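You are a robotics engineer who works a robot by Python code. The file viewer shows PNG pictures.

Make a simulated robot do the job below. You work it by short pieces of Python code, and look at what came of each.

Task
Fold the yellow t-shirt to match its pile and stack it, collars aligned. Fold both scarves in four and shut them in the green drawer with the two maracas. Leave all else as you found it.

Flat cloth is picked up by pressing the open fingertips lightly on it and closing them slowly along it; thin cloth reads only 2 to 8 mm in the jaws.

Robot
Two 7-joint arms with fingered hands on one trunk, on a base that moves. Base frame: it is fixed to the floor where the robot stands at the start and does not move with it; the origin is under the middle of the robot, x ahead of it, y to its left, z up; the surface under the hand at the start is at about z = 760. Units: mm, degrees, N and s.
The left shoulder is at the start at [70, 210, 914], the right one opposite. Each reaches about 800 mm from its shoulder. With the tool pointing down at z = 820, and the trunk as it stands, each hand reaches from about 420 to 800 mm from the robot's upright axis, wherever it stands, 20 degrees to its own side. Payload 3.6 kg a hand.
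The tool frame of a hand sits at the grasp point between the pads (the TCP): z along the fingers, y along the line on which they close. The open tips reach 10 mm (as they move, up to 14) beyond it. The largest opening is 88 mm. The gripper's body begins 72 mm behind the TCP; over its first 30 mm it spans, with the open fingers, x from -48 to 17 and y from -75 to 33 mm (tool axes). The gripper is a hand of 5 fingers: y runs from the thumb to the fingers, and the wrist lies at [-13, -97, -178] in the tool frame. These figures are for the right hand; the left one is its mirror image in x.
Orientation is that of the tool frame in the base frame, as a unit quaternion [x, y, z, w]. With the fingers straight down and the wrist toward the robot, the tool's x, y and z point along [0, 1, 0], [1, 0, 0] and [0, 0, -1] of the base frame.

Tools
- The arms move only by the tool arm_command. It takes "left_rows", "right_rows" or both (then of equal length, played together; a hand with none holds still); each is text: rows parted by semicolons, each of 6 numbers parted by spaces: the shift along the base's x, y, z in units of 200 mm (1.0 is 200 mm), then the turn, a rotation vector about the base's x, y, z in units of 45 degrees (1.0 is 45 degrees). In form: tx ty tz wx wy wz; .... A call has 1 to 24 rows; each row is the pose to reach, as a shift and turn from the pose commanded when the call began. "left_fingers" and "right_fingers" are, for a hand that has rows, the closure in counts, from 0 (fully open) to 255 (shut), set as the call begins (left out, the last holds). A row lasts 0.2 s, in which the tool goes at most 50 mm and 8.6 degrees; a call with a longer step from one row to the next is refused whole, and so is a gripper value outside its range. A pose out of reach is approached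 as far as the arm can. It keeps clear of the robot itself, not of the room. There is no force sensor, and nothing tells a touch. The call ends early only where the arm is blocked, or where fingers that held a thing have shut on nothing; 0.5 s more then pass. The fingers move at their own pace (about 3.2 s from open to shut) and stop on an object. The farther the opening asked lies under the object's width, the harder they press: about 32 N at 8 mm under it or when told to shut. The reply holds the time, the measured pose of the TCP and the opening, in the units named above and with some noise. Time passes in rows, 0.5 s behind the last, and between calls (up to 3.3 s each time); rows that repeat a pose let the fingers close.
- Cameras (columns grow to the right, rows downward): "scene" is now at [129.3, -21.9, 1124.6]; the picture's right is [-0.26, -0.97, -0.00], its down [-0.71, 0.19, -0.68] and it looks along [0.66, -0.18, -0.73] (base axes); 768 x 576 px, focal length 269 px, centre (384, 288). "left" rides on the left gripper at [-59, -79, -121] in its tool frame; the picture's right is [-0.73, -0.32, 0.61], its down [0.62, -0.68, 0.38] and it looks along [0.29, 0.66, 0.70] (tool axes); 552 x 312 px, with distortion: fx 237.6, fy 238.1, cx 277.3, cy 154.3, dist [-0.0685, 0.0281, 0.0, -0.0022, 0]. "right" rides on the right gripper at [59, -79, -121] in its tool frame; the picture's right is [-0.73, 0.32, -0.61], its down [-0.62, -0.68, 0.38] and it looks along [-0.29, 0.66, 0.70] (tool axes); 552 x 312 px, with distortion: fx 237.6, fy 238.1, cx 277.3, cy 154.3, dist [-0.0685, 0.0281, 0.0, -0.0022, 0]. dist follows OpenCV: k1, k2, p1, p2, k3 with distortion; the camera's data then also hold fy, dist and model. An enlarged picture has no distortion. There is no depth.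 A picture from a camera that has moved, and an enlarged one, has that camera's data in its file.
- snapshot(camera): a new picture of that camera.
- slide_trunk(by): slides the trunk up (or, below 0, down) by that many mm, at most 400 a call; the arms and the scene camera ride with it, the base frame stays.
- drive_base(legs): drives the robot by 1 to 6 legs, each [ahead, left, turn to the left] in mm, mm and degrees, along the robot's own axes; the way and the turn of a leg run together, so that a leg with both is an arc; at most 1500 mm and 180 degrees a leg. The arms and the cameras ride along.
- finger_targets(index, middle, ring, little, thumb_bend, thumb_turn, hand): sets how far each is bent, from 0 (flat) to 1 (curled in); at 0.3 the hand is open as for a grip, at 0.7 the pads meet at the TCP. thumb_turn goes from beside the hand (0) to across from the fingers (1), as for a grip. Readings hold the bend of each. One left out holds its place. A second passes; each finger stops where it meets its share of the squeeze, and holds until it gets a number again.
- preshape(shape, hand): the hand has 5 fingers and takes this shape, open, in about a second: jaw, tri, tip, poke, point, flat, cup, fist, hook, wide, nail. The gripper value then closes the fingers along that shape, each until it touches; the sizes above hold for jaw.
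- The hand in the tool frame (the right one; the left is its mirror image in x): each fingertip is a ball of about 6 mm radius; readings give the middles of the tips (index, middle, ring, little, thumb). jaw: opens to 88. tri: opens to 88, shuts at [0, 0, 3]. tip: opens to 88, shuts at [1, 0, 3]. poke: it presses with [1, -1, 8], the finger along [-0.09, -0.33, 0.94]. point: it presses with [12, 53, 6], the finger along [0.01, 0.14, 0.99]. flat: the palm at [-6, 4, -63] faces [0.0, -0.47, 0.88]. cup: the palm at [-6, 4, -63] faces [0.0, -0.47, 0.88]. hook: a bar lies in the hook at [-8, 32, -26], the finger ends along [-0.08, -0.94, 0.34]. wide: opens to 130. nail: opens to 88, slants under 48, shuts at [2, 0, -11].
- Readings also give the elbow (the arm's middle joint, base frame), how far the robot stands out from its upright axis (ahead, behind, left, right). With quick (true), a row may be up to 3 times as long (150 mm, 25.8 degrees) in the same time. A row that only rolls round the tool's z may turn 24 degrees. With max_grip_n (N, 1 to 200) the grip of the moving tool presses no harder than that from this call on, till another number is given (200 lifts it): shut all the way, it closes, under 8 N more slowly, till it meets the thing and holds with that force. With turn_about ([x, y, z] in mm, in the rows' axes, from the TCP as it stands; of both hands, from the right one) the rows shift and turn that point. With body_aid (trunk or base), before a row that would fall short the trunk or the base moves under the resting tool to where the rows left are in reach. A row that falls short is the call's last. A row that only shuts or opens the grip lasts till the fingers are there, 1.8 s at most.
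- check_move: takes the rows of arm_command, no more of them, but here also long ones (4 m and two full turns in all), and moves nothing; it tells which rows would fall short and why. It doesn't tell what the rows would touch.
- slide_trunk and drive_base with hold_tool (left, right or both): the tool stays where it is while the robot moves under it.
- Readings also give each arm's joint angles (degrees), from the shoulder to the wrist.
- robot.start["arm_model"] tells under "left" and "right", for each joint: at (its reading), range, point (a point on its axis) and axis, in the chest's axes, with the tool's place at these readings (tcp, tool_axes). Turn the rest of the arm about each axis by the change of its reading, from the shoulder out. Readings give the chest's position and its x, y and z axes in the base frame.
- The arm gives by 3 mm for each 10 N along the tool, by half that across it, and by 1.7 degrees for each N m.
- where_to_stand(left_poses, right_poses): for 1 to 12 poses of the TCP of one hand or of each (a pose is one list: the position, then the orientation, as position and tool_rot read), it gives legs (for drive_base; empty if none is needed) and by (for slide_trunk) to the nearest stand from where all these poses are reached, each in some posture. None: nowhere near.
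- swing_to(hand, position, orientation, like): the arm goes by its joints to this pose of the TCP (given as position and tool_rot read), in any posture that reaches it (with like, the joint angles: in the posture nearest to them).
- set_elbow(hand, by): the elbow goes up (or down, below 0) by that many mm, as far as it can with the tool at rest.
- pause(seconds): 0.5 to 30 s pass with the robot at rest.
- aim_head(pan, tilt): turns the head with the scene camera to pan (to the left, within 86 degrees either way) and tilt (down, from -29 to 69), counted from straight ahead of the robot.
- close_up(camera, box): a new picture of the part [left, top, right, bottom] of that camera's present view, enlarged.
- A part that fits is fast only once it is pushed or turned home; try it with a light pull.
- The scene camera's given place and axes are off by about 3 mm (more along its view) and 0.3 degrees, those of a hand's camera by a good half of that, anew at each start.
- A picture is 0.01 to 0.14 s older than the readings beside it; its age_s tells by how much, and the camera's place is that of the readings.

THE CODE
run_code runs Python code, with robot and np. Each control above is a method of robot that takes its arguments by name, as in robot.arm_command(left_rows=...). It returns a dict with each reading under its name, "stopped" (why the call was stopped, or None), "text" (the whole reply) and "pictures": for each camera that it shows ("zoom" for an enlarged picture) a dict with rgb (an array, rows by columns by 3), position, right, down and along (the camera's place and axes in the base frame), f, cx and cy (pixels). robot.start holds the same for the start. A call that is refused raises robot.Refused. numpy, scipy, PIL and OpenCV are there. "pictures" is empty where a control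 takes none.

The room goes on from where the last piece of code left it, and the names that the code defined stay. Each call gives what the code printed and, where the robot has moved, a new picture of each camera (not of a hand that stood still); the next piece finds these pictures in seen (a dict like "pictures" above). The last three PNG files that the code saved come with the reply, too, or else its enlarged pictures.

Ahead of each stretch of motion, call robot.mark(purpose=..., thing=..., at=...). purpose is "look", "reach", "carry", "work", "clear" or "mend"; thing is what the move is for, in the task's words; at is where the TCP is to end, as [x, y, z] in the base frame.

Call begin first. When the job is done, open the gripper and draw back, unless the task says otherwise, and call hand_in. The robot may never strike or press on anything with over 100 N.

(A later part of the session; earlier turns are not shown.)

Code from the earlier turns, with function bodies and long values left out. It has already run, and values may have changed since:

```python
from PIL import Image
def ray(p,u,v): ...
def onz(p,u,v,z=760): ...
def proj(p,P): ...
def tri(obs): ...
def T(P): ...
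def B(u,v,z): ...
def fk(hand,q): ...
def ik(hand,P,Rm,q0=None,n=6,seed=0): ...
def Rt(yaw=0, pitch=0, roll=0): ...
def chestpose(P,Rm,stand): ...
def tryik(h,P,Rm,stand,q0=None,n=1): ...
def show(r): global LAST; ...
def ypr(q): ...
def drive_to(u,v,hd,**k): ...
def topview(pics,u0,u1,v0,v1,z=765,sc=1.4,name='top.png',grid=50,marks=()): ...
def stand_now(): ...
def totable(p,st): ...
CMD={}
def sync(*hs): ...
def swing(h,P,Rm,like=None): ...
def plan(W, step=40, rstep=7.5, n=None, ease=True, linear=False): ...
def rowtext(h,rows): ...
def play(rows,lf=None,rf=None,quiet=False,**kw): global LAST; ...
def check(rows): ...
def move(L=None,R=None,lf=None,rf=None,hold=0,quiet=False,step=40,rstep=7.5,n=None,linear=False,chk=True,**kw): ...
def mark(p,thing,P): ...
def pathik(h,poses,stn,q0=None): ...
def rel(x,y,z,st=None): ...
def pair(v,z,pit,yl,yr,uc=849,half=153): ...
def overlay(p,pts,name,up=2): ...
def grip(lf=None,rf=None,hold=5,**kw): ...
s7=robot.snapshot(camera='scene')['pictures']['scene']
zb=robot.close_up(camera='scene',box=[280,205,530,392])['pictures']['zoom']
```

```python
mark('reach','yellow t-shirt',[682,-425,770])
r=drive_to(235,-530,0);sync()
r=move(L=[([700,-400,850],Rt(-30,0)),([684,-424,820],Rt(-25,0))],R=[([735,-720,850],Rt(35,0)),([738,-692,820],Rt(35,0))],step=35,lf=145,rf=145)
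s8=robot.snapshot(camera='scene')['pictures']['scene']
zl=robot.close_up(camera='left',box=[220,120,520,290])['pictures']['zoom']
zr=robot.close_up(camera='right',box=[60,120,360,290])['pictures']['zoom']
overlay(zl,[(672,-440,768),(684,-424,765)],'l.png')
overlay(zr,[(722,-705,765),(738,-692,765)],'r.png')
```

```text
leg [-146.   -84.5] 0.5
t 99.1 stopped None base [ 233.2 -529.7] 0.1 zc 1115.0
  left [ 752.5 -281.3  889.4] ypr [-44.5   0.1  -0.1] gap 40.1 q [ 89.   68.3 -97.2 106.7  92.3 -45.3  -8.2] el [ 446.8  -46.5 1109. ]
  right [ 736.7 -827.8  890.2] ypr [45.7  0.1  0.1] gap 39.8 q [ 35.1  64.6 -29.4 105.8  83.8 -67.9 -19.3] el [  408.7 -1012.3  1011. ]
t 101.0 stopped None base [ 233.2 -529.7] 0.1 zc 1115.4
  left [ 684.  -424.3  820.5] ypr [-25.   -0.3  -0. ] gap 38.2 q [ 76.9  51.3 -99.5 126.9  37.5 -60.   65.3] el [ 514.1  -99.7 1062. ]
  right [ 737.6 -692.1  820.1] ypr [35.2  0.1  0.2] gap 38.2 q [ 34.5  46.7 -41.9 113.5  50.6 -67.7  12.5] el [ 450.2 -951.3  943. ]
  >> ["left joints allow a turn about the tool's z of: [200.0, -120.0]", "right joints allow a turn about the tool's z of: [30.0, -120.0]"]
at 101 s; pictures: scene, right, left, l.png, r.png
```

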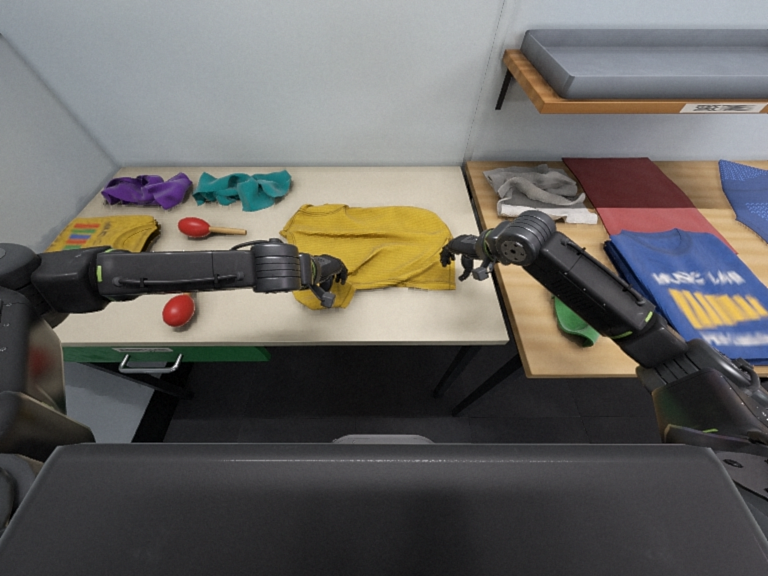

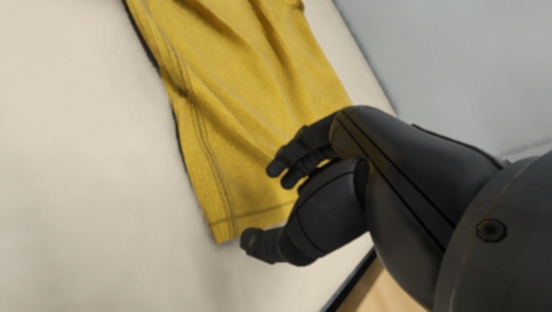

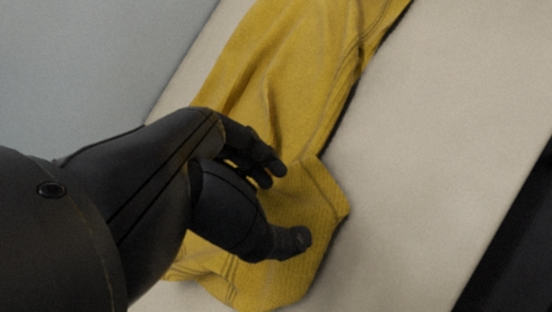

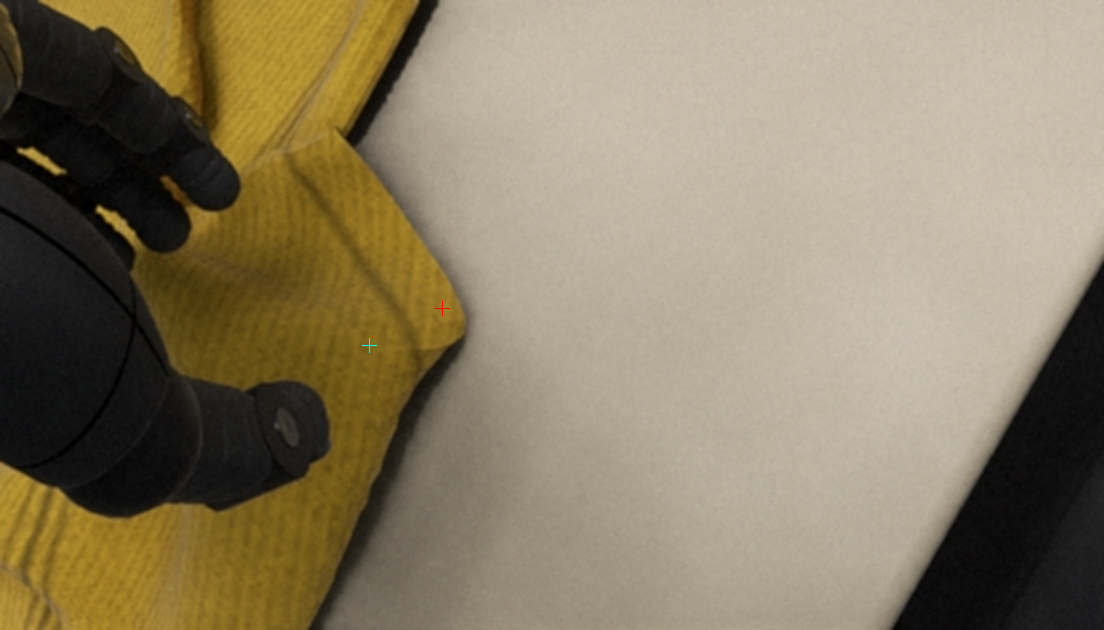

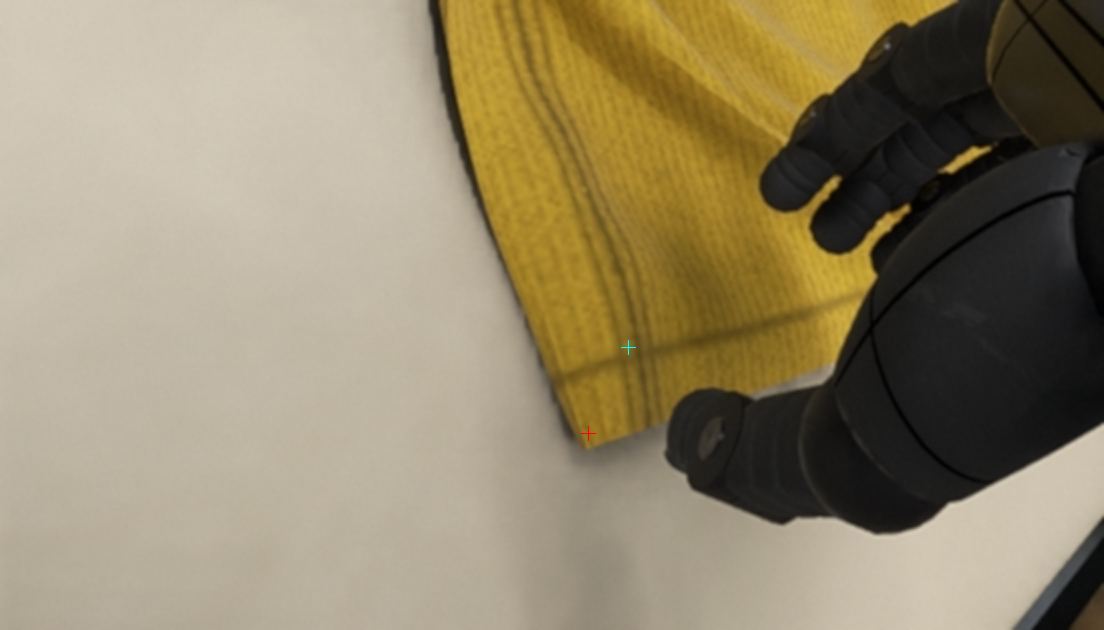

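```python
def pinch(L=None,R=None,z=768,lf=140,rf=140):
    a={}
    if L is not None: a['L']=[([L[0],L[1],max(z+18,CMD['left'][0][2]-28)],L[2] if len(L)>2 else None),([L[0],L[1],L[3] if len(L)>3 else z],None)];a['lf']=lf
    if R is not None: a['R']=[([R[0],R[1],max(z+18,CMD['right'][0][2]-28)],R[2] if len(R)>2 else None),([R[0],R[1],R[3] if len(R)>3 else z],None)];a['rf']=rf
    r=move(step=15,quiet=True,**a)
    print('touch z',r['left_position'][2],r['right_position'][2])
    return grip(255 if L is not None else None,255 if R is not None else None,hold=1)
pinch(L=(679,-428,Rt(-25,1.5)),R=(734,-692,Rt(35,1.5)),lf=145,rf=145)
mark('work','yellow t-shirt',[590,-370,830])
r=move(L=[([655,-405,810],Rt(-25,5)),([600,-372,835],Rt(-28,8))],R=[([720,-694,795],None),([685,-700,820],Rt(35,8))],step=18)
```

```text
touch z 770.9 770.5
t 105.0 stopped None base [ 233.2 -529.7] 0.1 zc 1115.4
  left [ 678.5 -428.8  771.3] ypr [-25.1   1.6   0.2] gap 0.0 q [  68.7   49.5 -100.8  123.3   25.9  -56.7   69. ] el [ 509.6 -106.1 1030. ]
  right [ 733.7 -691.4  771.4] ypr [35.2  1.6 -0.1] gap 0.0 q [ 28.7  45.9 -43.5 110.2  45.6 -59.5  11. ] el [ 433.6 -947.5  926. ]
  >> ["left joints allow a turn about the tool's z of: [40.0, -30.0]", "right joints allow a turn about the tool's z of: [40.0, -140.0]"]
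left hand would fall short: row 7, 8 (row 7: joint 4 at its end (1 is at the shoulder); short by 9.0 mm and 0.0 degrees; the last pose is in reach with the trunk moved by 50.0 mm; with body_aid the robot looks for a place from which the rows are in reach)
left fingertips at the last pose, as now bent (base frame): [[478.0, -522.0, 832.0], [490.0, -512.0, 832.0], [496.0, -499.0, 835.0], [505.0, -489.0, 845.0], [477.0, -511.0, 831.0]]
right fingertips at the last pose, as now bent (base frame): [[478.0, -849.0, 818.0], [483.0, -863.0, 817.0], [485.0, -877.0, 820.0], [489.0, -889.0, 830.0], [470.0, -858.0, 816.0]]
Traceback (most recent call last):
  File "code36", line 11, in <module>
    r=move(L=[([655,-405,810],Rt(-25,5)),([600,-372,835],Rt(-28,8))],R=[([720,-694,795],None),([685,-700,820],Rt(35,8))],step=18)
  File "code12", line 70, in move
    print(c['text']);raise RuntimeError('unreachable')
                     ^^^^^^^^^^^^^^^^^^^^^^^^^^^^^^^^^
RuntimeError: unreachable
at 106 s; pictures: scene, right, left
```

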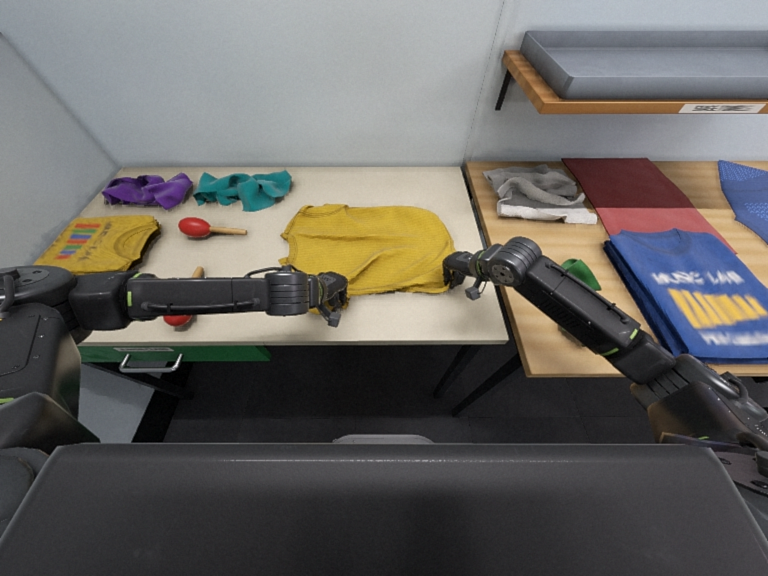

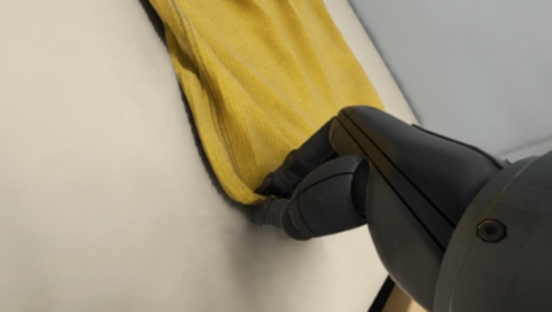

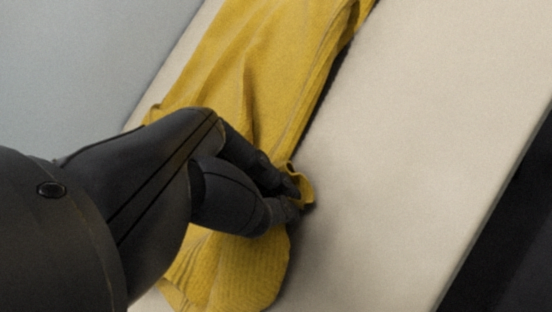

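```python
r=move(L=[([660,-405,810],Rt(-25,3)),([632,-372,830],Rt(-30,3))],R=[([728,-696,795],None),([715,-705,820],Rt(35,5))],step=18)
zb=robot.close_up(camera='scene',box=[260,180,490,352])['pictures']['zoom']
```

```text
t 112.1 stopped None base [ 233.2 -529.7] 0.1 zc 1115.8
  left [ 632.1 -372.2  830.2] ypr [-30.1   3.1   0.1] gap 0.0 q [  75.3   68.7 -101.6  139.1   32.6  -51.9   58.7] el [ 438.3  -45.7 1075. ]
  right [ 714.4 -704.6  820.1] ypr [35.1  5.  -0.1] gap 0.0 q [ 26.9  53.2 -38.7 120.3  48.8 -60.   14.3] el [ 415.5 -976.2  949. ]
  >> ["left joints allow a turn about the tool's z of: [230.0, -30.0]", "right joints allow a turn about the tool's z of: [40.0, -180.0]"]
at 113 s; pictures: scene, right, left, 108_zoom.png
```

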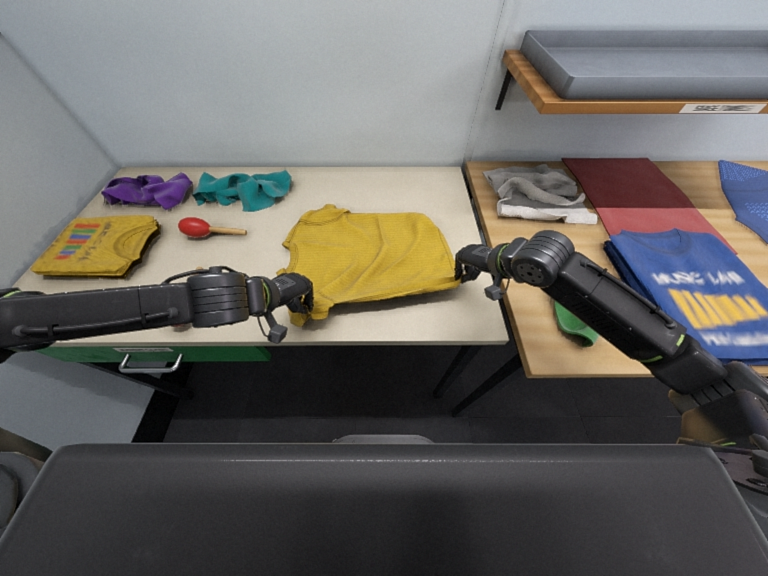

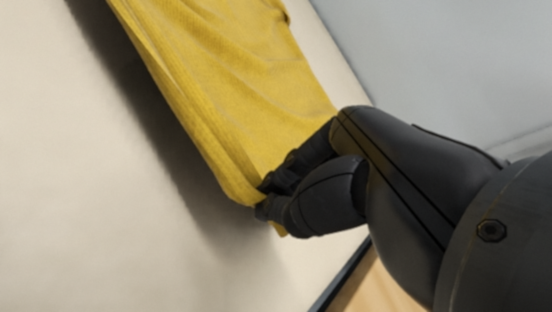

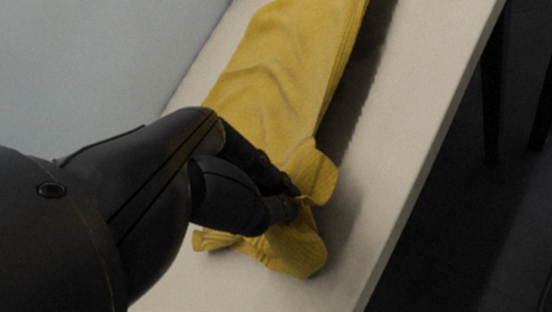

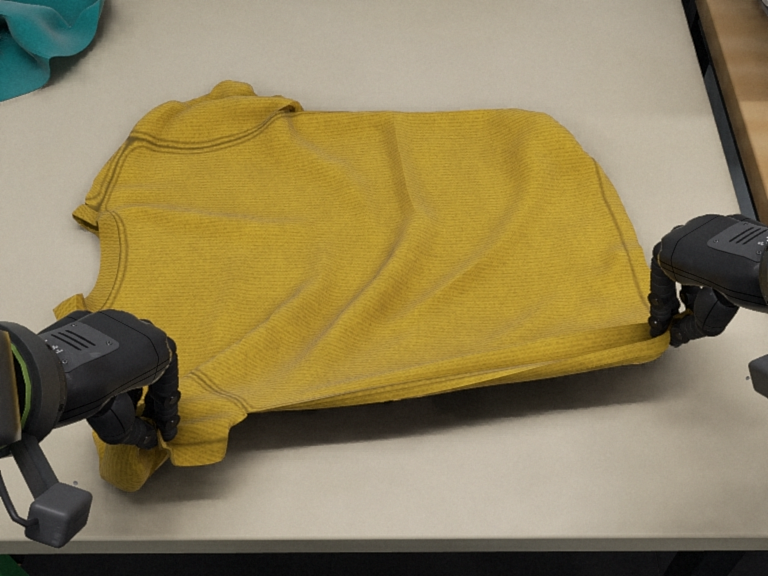

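```python
topview([seen['scene'],zb],560,1120,-760,-200,z=765,sc=1.4,name='top0.png')
r=move(L=[([650,-372,900],Rt(-35,10))],R=[([728,-702,895],Rt(35,12))],step=18,quiet=True)
r=drive_to(135,-530,0);sync()
s8=robot.snapshot(camera='scene')['pictures']['scene']
zb=robot.close_up(camera='scene',box=[260,160,490,332])['pictures']['zoom']
topview([s8,zb],560,1120,-760,-200,z=765,sc=1.4)
Image.fromarray(zb['rgb']).save('z.png')
```

```text
leg [-98.2  -0.2] -0.09999999999999964
t 121.5 stopped None base [ 137.4 -531.2] 0.1 zc 1115.8
  left [ 551.8 -373.1  899.5] ypr [-35.  10.   0.] gap 0.0 q [ 82.6  74.2 -96.2 141.2  44.9 -46.4  48.2] el [ 318.   -33.8 1099. ]
  right [ 628.6 -702.8  894.6] ypr [35.1 11.7 -0.1] gap 0.0 q [ 31.7  55.2 -33.5 124.5  54.4 -61.3  15.8] el [ 324.4 -984.4  968. ]
at 122 s; pictures: scene, right, left, top0.png, top.png, z.png
```

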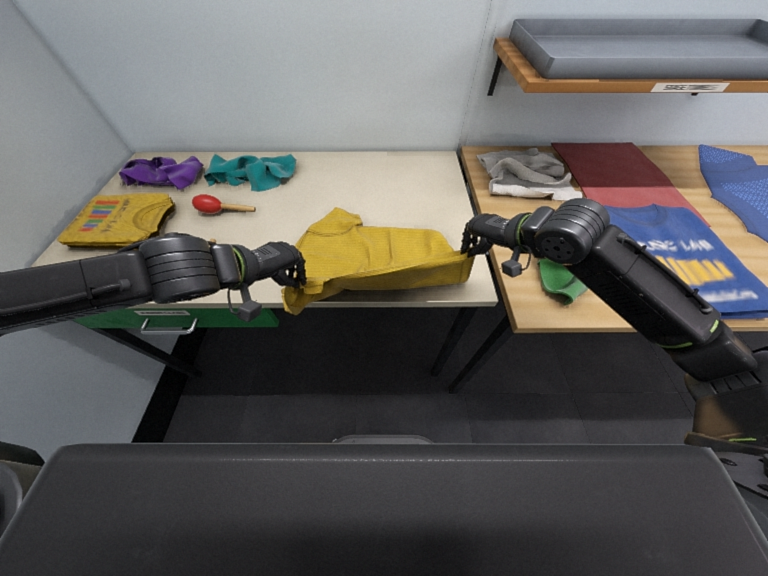

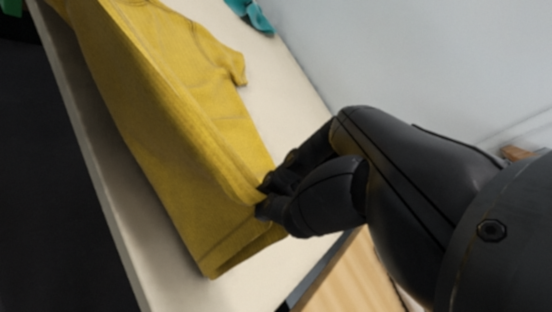

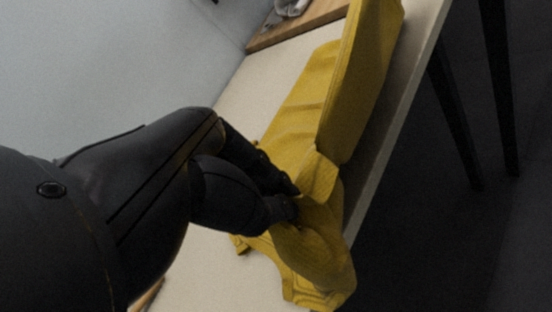

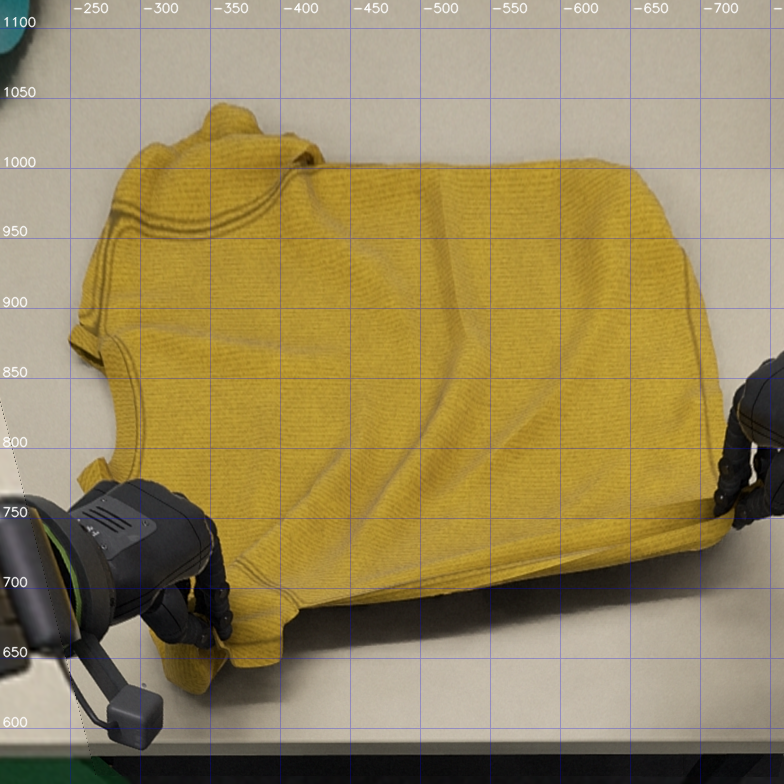

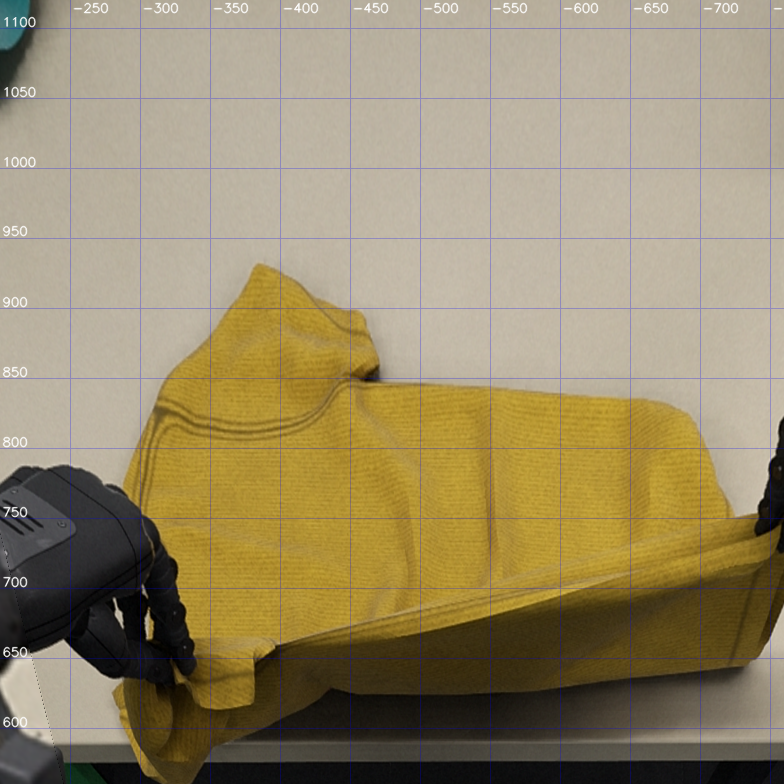

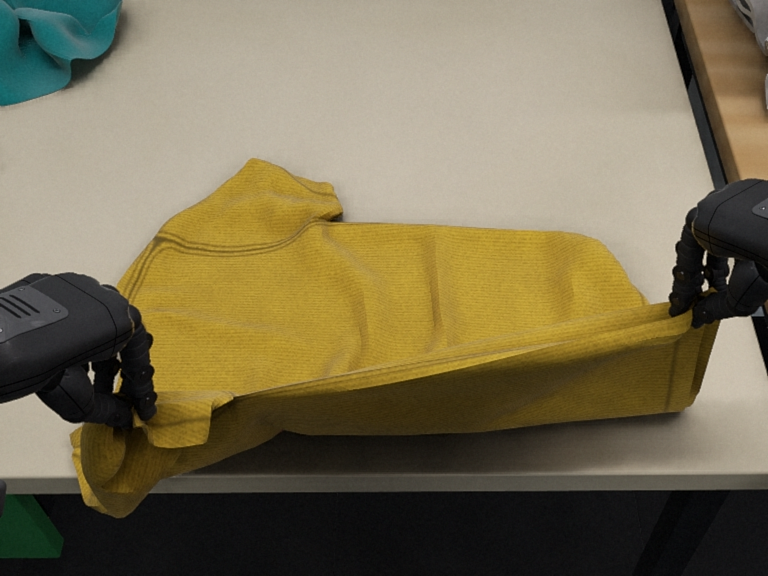

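```python
l8=seen['left']
zl=robot.close_up(camera='left',box=[190,180,420,310])['pictures']['zoom']
zr=robot.close_up(camera='right',box=[50,0,350,290])['pictures']['zoom']
Image.fromarray(zl['rgb']).save('l.png');Image.fromarray(zr['rgb']).save('r.png')
topview([l8],560,960,-560,-200,z=765,sc=1.8)
```

```text
at 122 s; pictures: l.png, r.png, top.png
```

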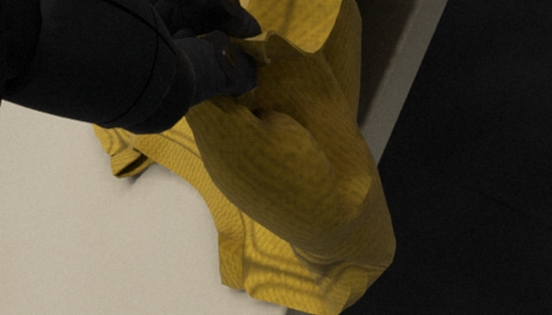

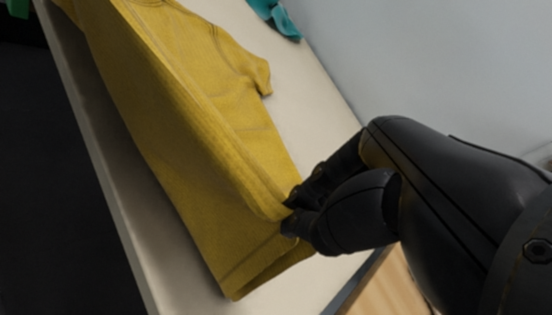

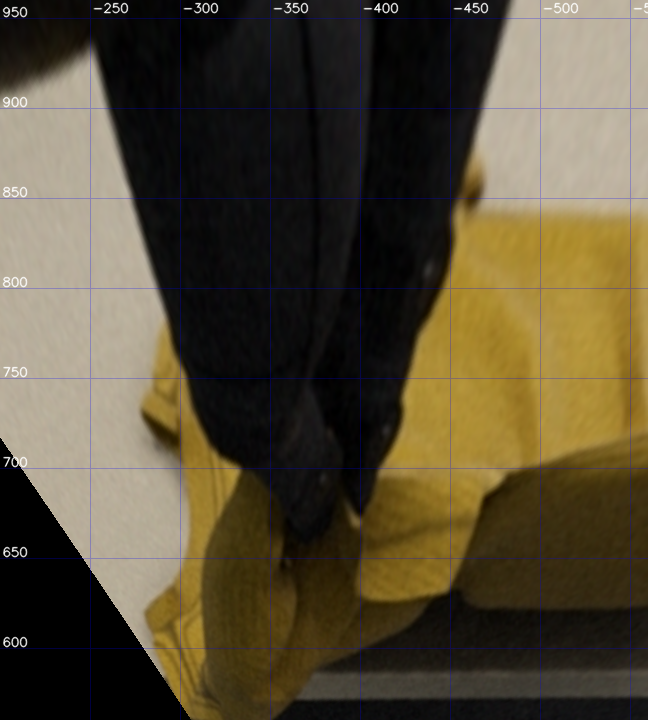

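```python
mark('work','yellow t-shirt',[700,-380,785])
r=move(L=[([575,-373,890],Rt(-35,6)),([645,-376,858],Rt(-33,0)),([698,-380,795],Rt(-30,-5))],R=[([603,-704,858],Rt(35,6)),([632,-706,835],Rt(35,0)),([668,-708,792],Rt(35,-5))],step=18)
s8=robot.snapshot(camera='scene')['pictures']['scene']
zb=robot.close_up(camera='scene',box=[260,180,490,352])['pictures']['zoom']
topview([s8,zb],520,1000,-780,-220,z=768,sc=1.5)
Image.fromarray(zb['rgb']).save('z.png')
```

```text
t 125.4 stopped None base [ 137.4 -531.2] 0.1 zc 1116.2
  left [ 697.3 -380.3  795. ] ypr [-30.2  -5.1  -0. ] gap 0.0 q [ 79.   45.2 -99.1  95.7  63.6 -45.3  31.2] el [ 438.9 -124.3 1067. ]
  right [ 667.1 -707.3  792.3] ypr [35.  -5.1  0.1] gap 0.0 q [ 38.3  42.6 -44.4 101.7  52.6 -68.9   6. ] el [ 370.  -934.7  941. ]
  >> ["left joints allow a turn about the tool's z of: [80.0, -120.0]", "right joints allow a turn about the tool's z of: [130.0, -90.0]"]
at 127 s; pictures: scene, right, left, top.png, z.png
```

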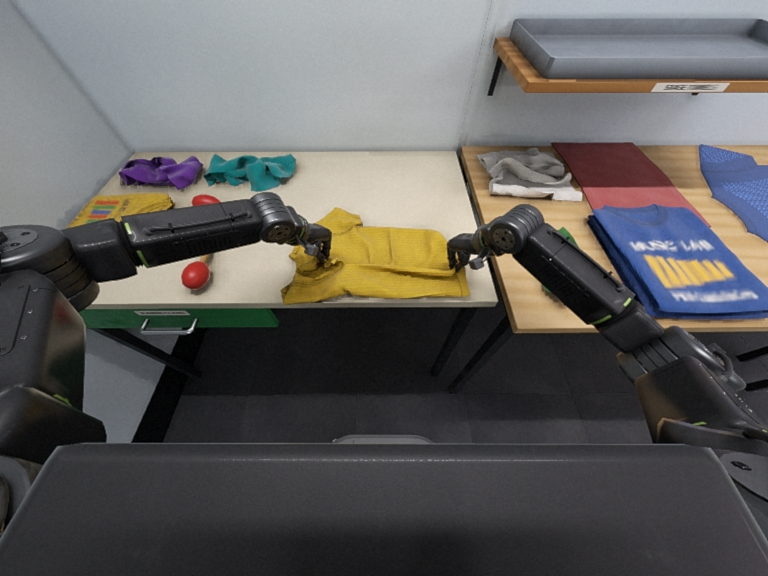

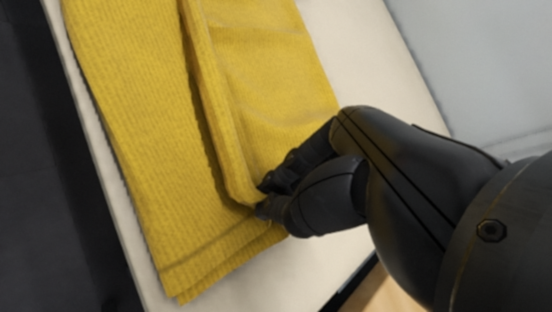

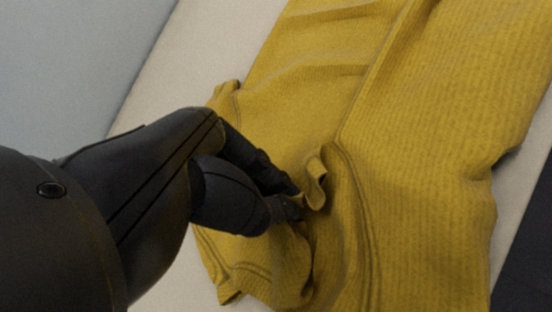

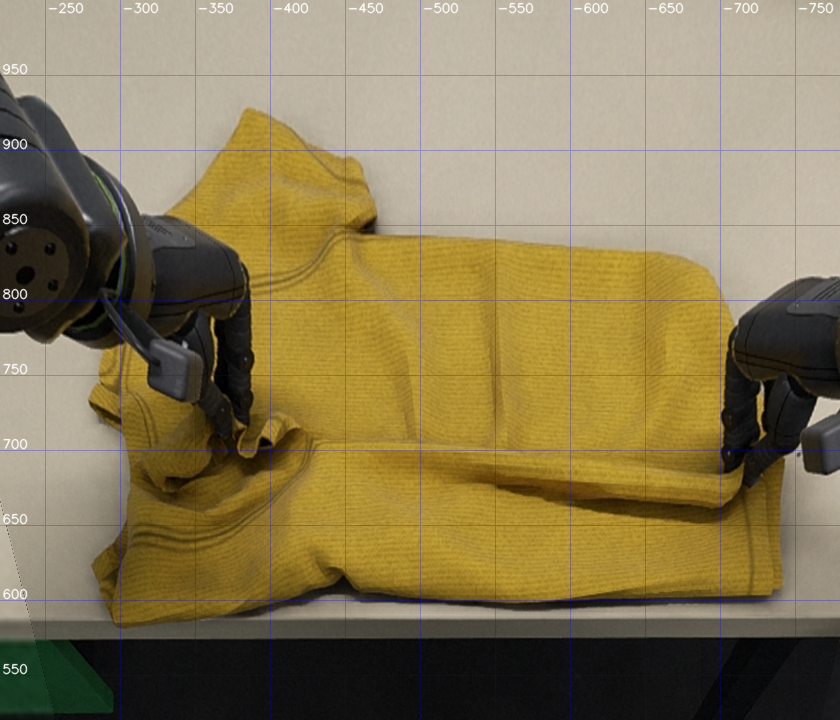

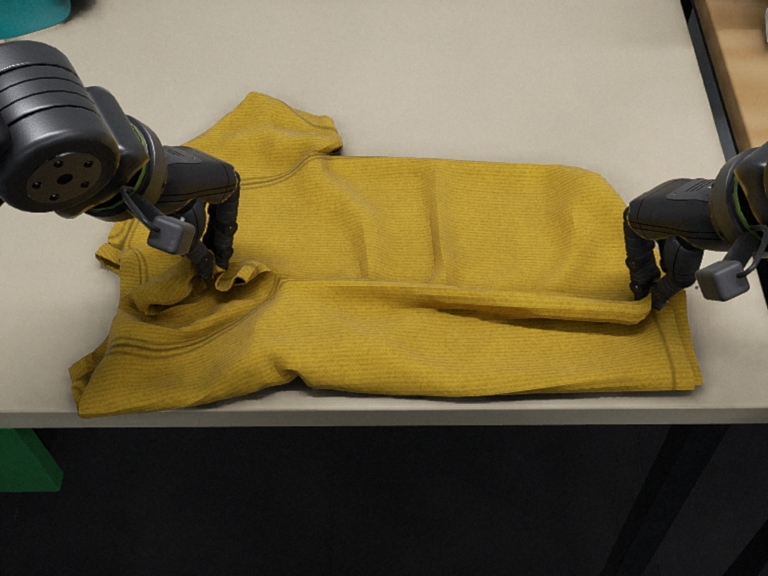

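```python
mark('work','yellow t-shirt',[648,-386,785])
r=move(L=[([665,-380,845],None),([598,-382,858],Rt(-30,0)),([605,-384,832],None),([645,-386,795],Rt(-30,-5))],R=[([645,-707,828],None),([605,-707,838],Rt(35,0)),([612,-708,822],None),([643,-708,790],Rt(35,-5))],step=18)
def look(box,u0,u1,v0,v1,z=768,sc=1.5,marks=()):
    global sA,zA
    sA=robot.snapshot(camera='scene')['pictures']['scene']
    if box is None:
        px=proj(sA,[B(u,v,z) for u in (u0,u1) for v in (v0,v1)])
        lo=np.maximum(px.min(0),0);hi=np.minimum(px.max(0),[768,576]);box=[int(lo[0]),int(lo[1]),int(hi[0]),int(hi[1])]
    zA=robot.close_up(camera='scene',box=box)['pictures']['zoom']
    topview([sA,zA],u0,u1,v0,v1,z=z,sc=sc,marks=marks)
    Image.fromarray(zA['rgb']).save('z.png')
look([260,180,490,352],520,1000,-780,-220)
```

```text
t 131.0 stopped None base [ 137.4 -531.2] 0.1 zc 1115.5
  left [ 644.1 -386.3  795.4] ypr [-30.2  -5.    0.1] gap 0.0 q [  79.5   50.2 -101.6  109.2   54.6  -48.    42.7] el [ 420.8 -103.3 1070. ]
  right [ 642.1 -707.9  790.4] ypr [34.9 -5.   0.3] gap 0.0 q [ 40.4  49.  -51.7 107.7  54.  -64.5  12.4] el [ 360.8 -957.9  961. ]
  >> ["left joints allow a turn about the tool's z of: [110.0, -130.0]", "right joints allow a turn about the tool's z of: [40.0, -100.0]"]
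at 131 s; pictures: scene, right, left, top.png, z.png
```

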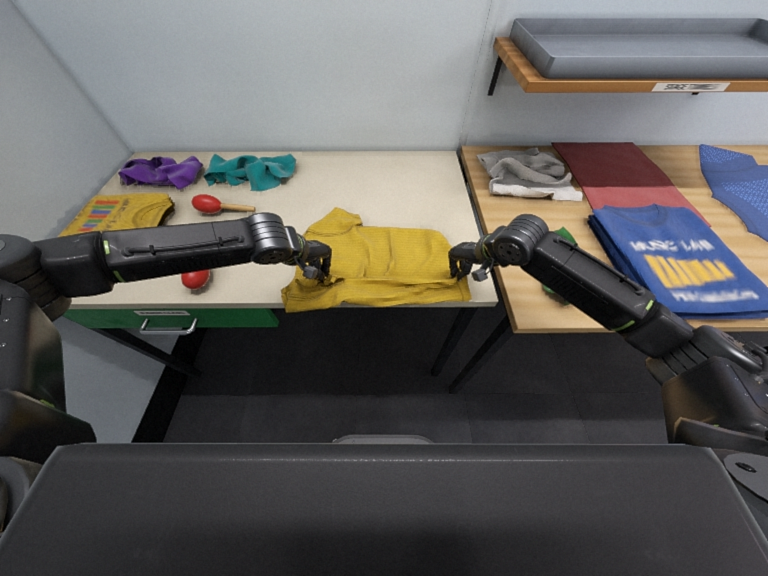

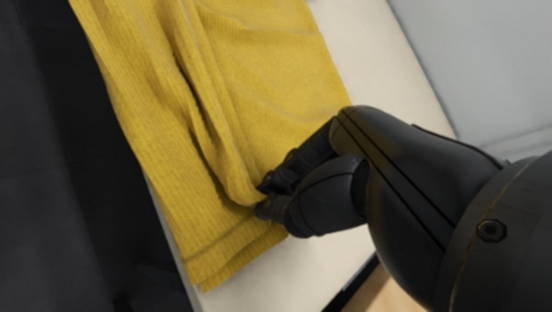

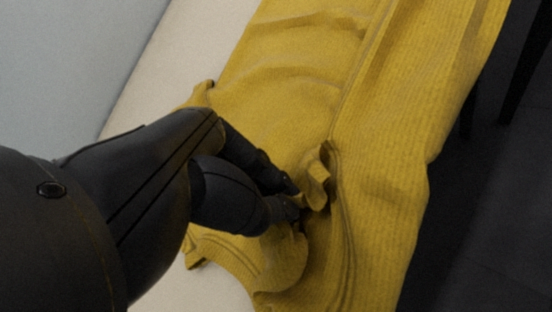

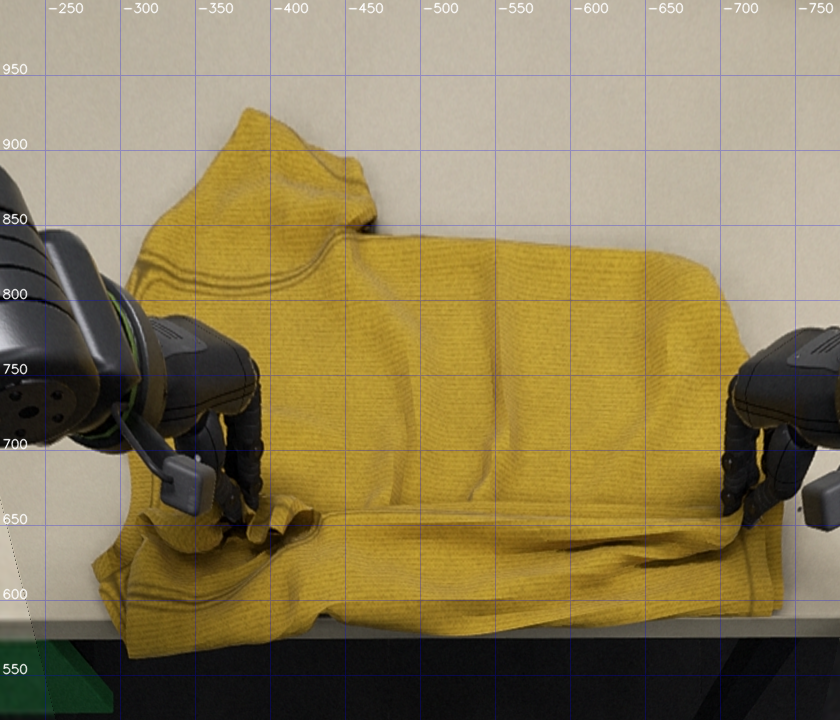

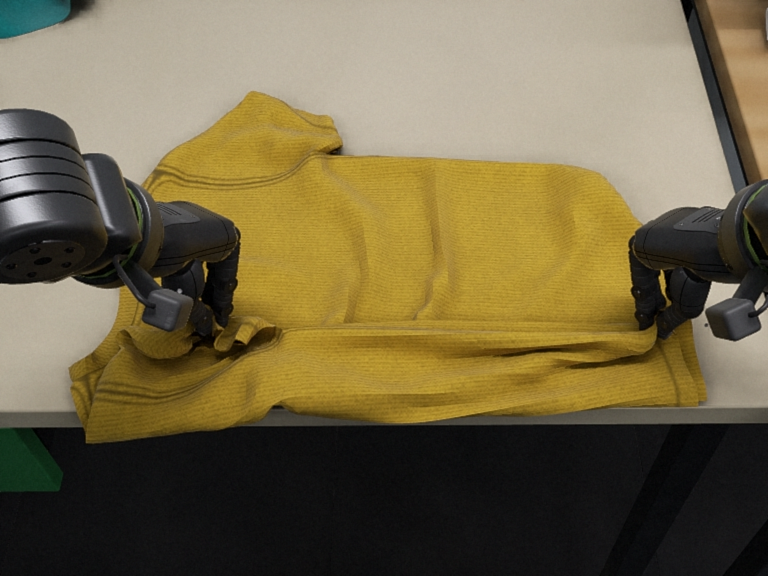

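```python
r=move(L=[([652,-388,784],None)],R=[([654,-712,778],None)],step=8,quiet=True)
mark('clear','yellow t-shirt',[700,-300,880])
def release(l=True,r=True,up=6,f=140,n=4):
    return move(L=[(CMD['left'][0]+[0,0,up],None)] if l else None,R=[(CMD['right'][0]+[0,0,up],None)] if r else None,lf=f if l else None,rf=f if r else None,n=n,chk=False,quiet=True)
release()
r=move(L=[([660,-385,835],Rt(-30,0)),([700,-330,880],Rt(-30,0))],R=[([668,-712,825],Rt(35,0)),([760,-740,860],Rt(25,0))],step=35)
look([260,180,490,352],520,1000,-780,-220)
```

```text
t 136.0 stopped None base [ 137.4 -531.2] 0.1 zc 1111.9
  left [ 698.6 -330.9  880.4] ypr [-30.1  -0.3  -0. ] gap 40.0 q [ 89.8  56.5 -99.1 103.2  73.7 -46.1  23.5] el [ 401.4  -81.6 1107. ]
  right [ 759.8 -739.6  859.9] ypr [25.1 -0.  -0.2] gap 39.8 q [ 54.4  40.2 -47.8  86.2  56.8 -66.9   7.6] el [ 418.8 -923.5  984. ]
  >> ["left joints allow a turn about the tool's z of: [80.0, -120.0]", "right joints allow a turn about the tool's z of: [110.0, -60.0]"]
at 136 s; pictures: scene, right, left, top.png, z.png
```

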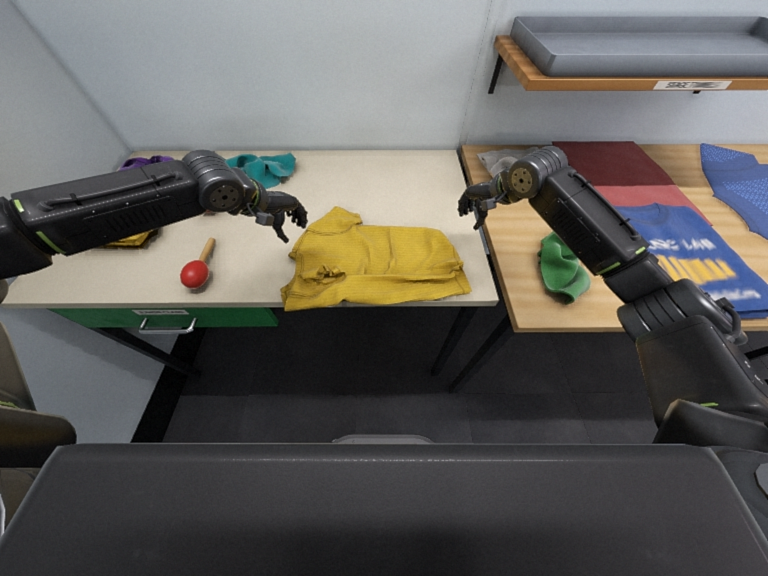

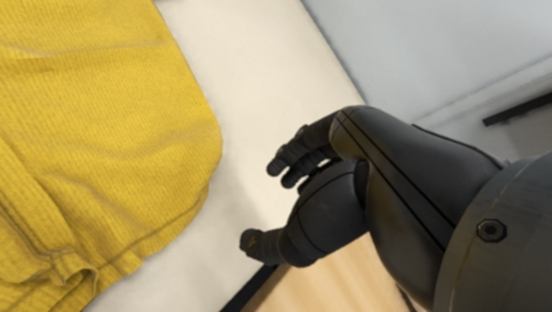

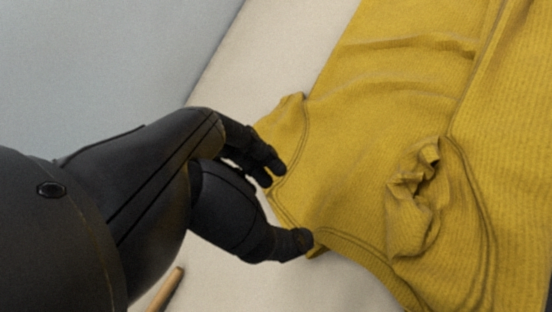

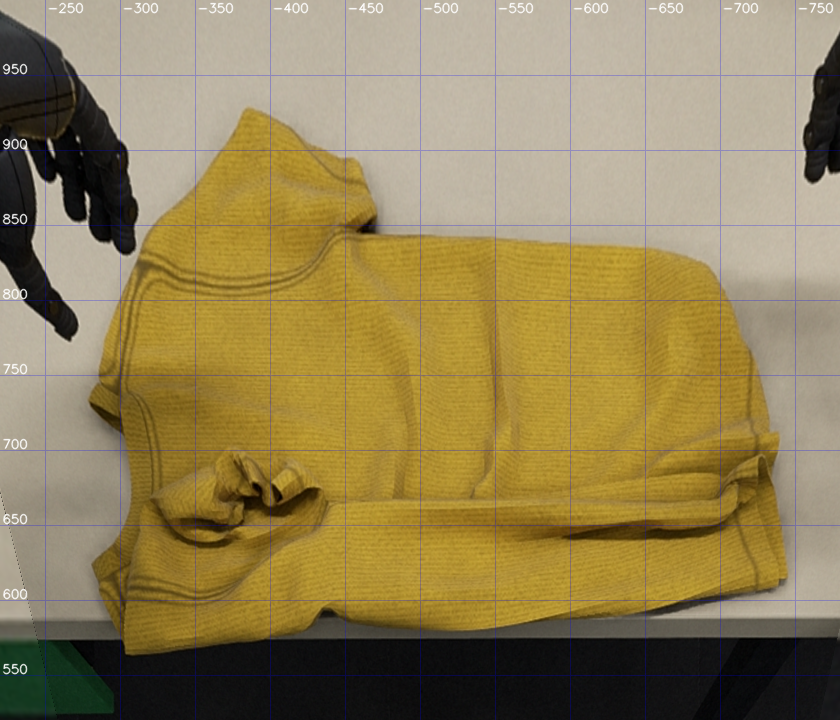

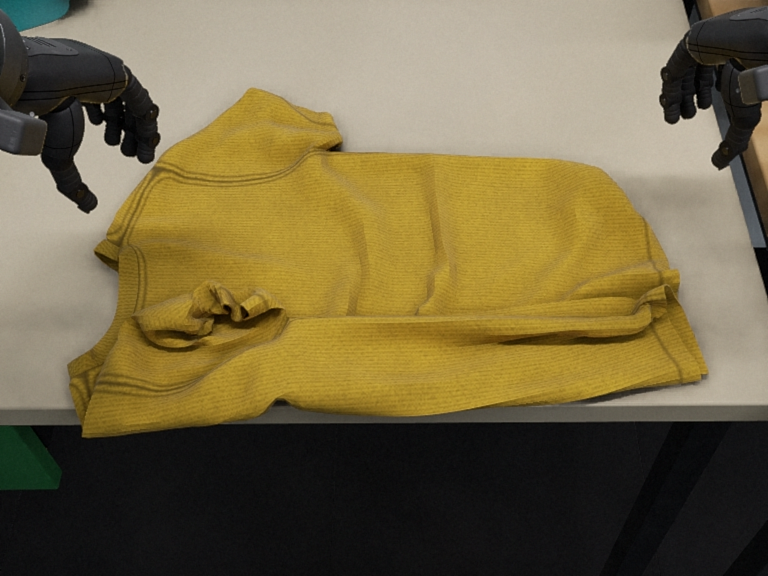

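```python
l9=seen['left'];r9=seen['right']
zl=robot.close_up(camera='left',box=[330,110,530,300])['pictures']['zoom']
zs=robot.close_up(camera='scene',box=[275,245,365,313])['pictures']['zoom']
zr=robot.close_up(camera='right',box=[0,80,280,312])['pictures']['zoom']
```

```text
at 136 s; pictures: 136_zoom.png, 137_zoom.png, 138_zoom.png
```

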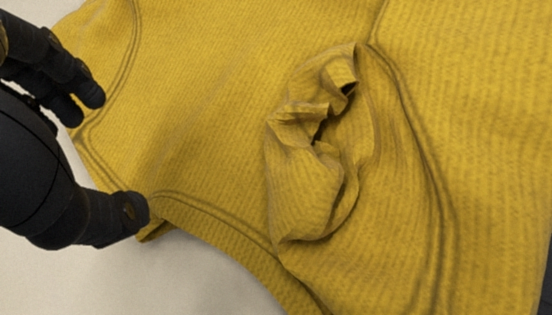

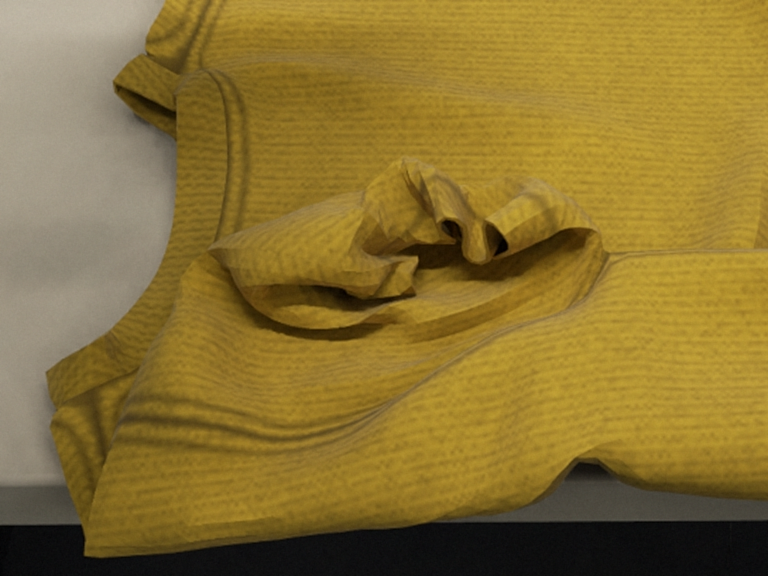

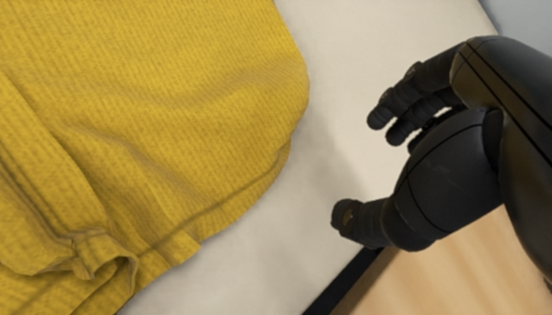

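```python
for n,o in dict(corner=[(zs,215,250),(zl,277,246)],spout=[(zs,416,260),(zl,312,143)],hole=[(zs,497,240),(zl,350,88)],top=[(zs,405,160),(zl,268,120)],cuff=[(zs,330,328),(zl,345,222)],pit=[(zs,608,255),(zl,372,44)]).items():
    X,e=tri(o);print(n,T(X),np.array(e))
```

```text
corner [ 649.7 -327.6  790.1] [2.8 2.8]
spout [ 658.9 -381.7  772.6] [1.7 1.7]
hole [ 648.9 -409.9  794.8] [2. 2.]
top [ 676.1 -380.8  797. ] [2.2 2.2]
cuff [ 634.4 -355.4  770. ] [5.9 5.9]
pit [ 651.3 -439.6  783.6] [2.5 2.5]
at 136 s; pictures: none, as the robot has not moved
```

```python
mark('mend','yellow t-shirt',[648,-348,780])
r=move(L=[([655,-346,830],Rt(-15,0)),([647,-350,800],None),([647,-350,779],None)],lf=135,step=22,quiet=True)
grip(lf=255,hold=1,quiet=True)
r=move(L=[([660,-354,815],None),([700,-368,822],None),([722,-376,800],None)],step=16)
look([260,180,490,352],520,1000,-780,-220)
```

```text
t 143.2 stopped None base [ 137.4 -531.2] 0.1 zc 1115.3
  left [ 721.2 -377.3  800.4] ypr [-15.1   0.1   0.1] gap 0.0 q [ 78.2  44.  -98.3  96.4  48.6 -48.7  54.6] el [ 442.2 -128.6 1062. ]
  right [ 759.8 -739.9  859.9] ypr [25.1 -0.  -0.2] gap 39.8 q [ 54.1  40.2 -47.9  86.1  56.6 -66.5   7.5] el [ 417.8 -923.8  986. ]
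  >> ["left joints allow a turn about the tool's z of: [100.0, -110.0]"]
at 143 s; pictures: scene, left, top.png, z.png
```

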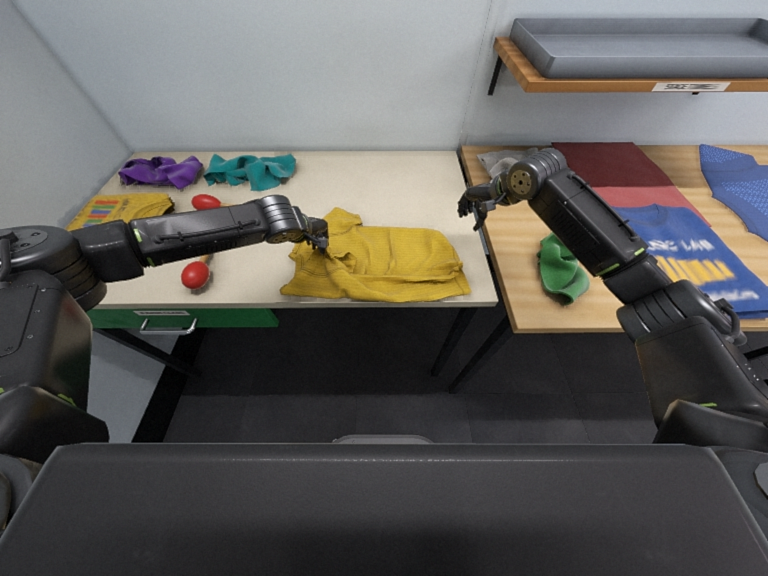

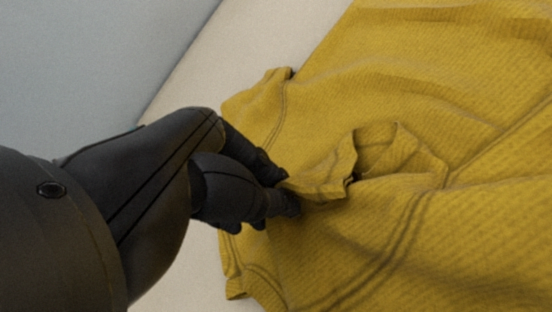

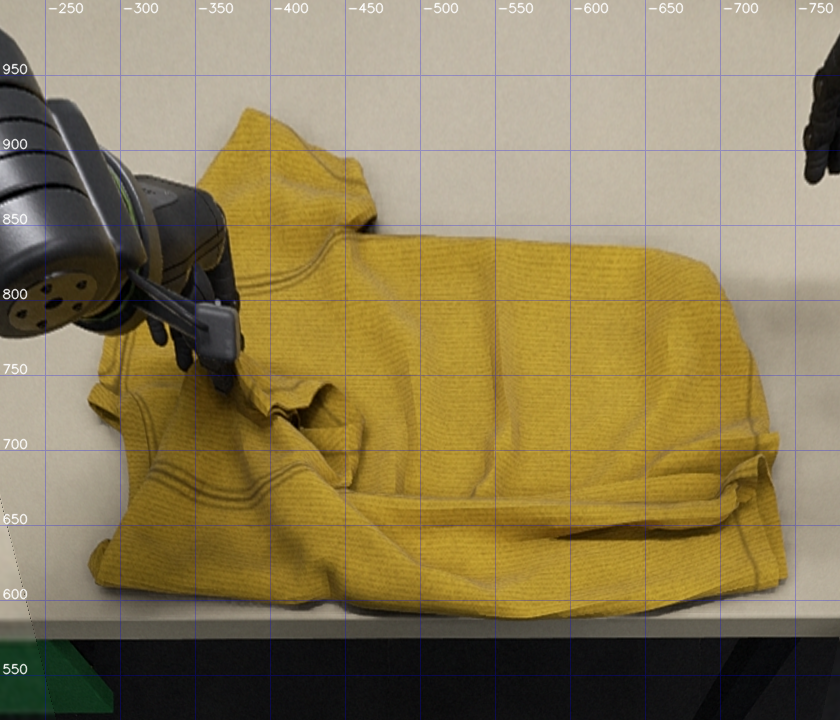

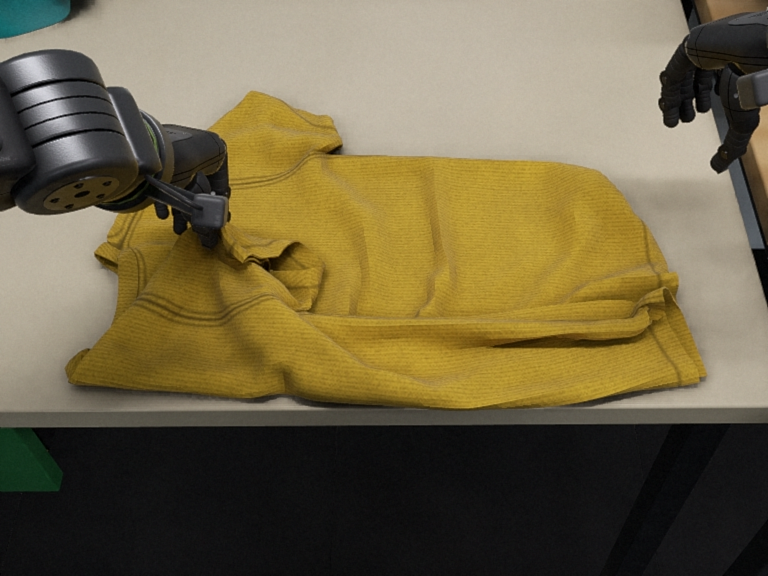

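```python
r=move(L=[([690,-374,835],None),([630,-372,850],None),([628,-372,828],None),([664,-372,790],None)],step=16)
look([260,180,490,352],520,1000,-780,-220)
```

```text
t 146.5 stopped None base [ 137.4 -531.2] 0.1 zc 1115.7
  left [ 662.5 -373.1  790.2] ypr [-15.1   0.1   0.1] gap 0.0 q [  76.    50.6 -100.   110.    39.6  -52.2   63.8] el [ 416.4 -102.4 1059. ]
  right [ 759.7 -739.8  859.9] ypr [25.1 -0.  -0.2] gap 39.8 q [ 54.1  40.2 -47.9  86.1  56.6 -66.5   7.5] el [ 417.6 -922.8  986. ]
  >> ["left joints allow a turn about the tool's z of: [30.0, -120.0]"]
at 147 s; pictures: scene, left, top.png, z.png
```

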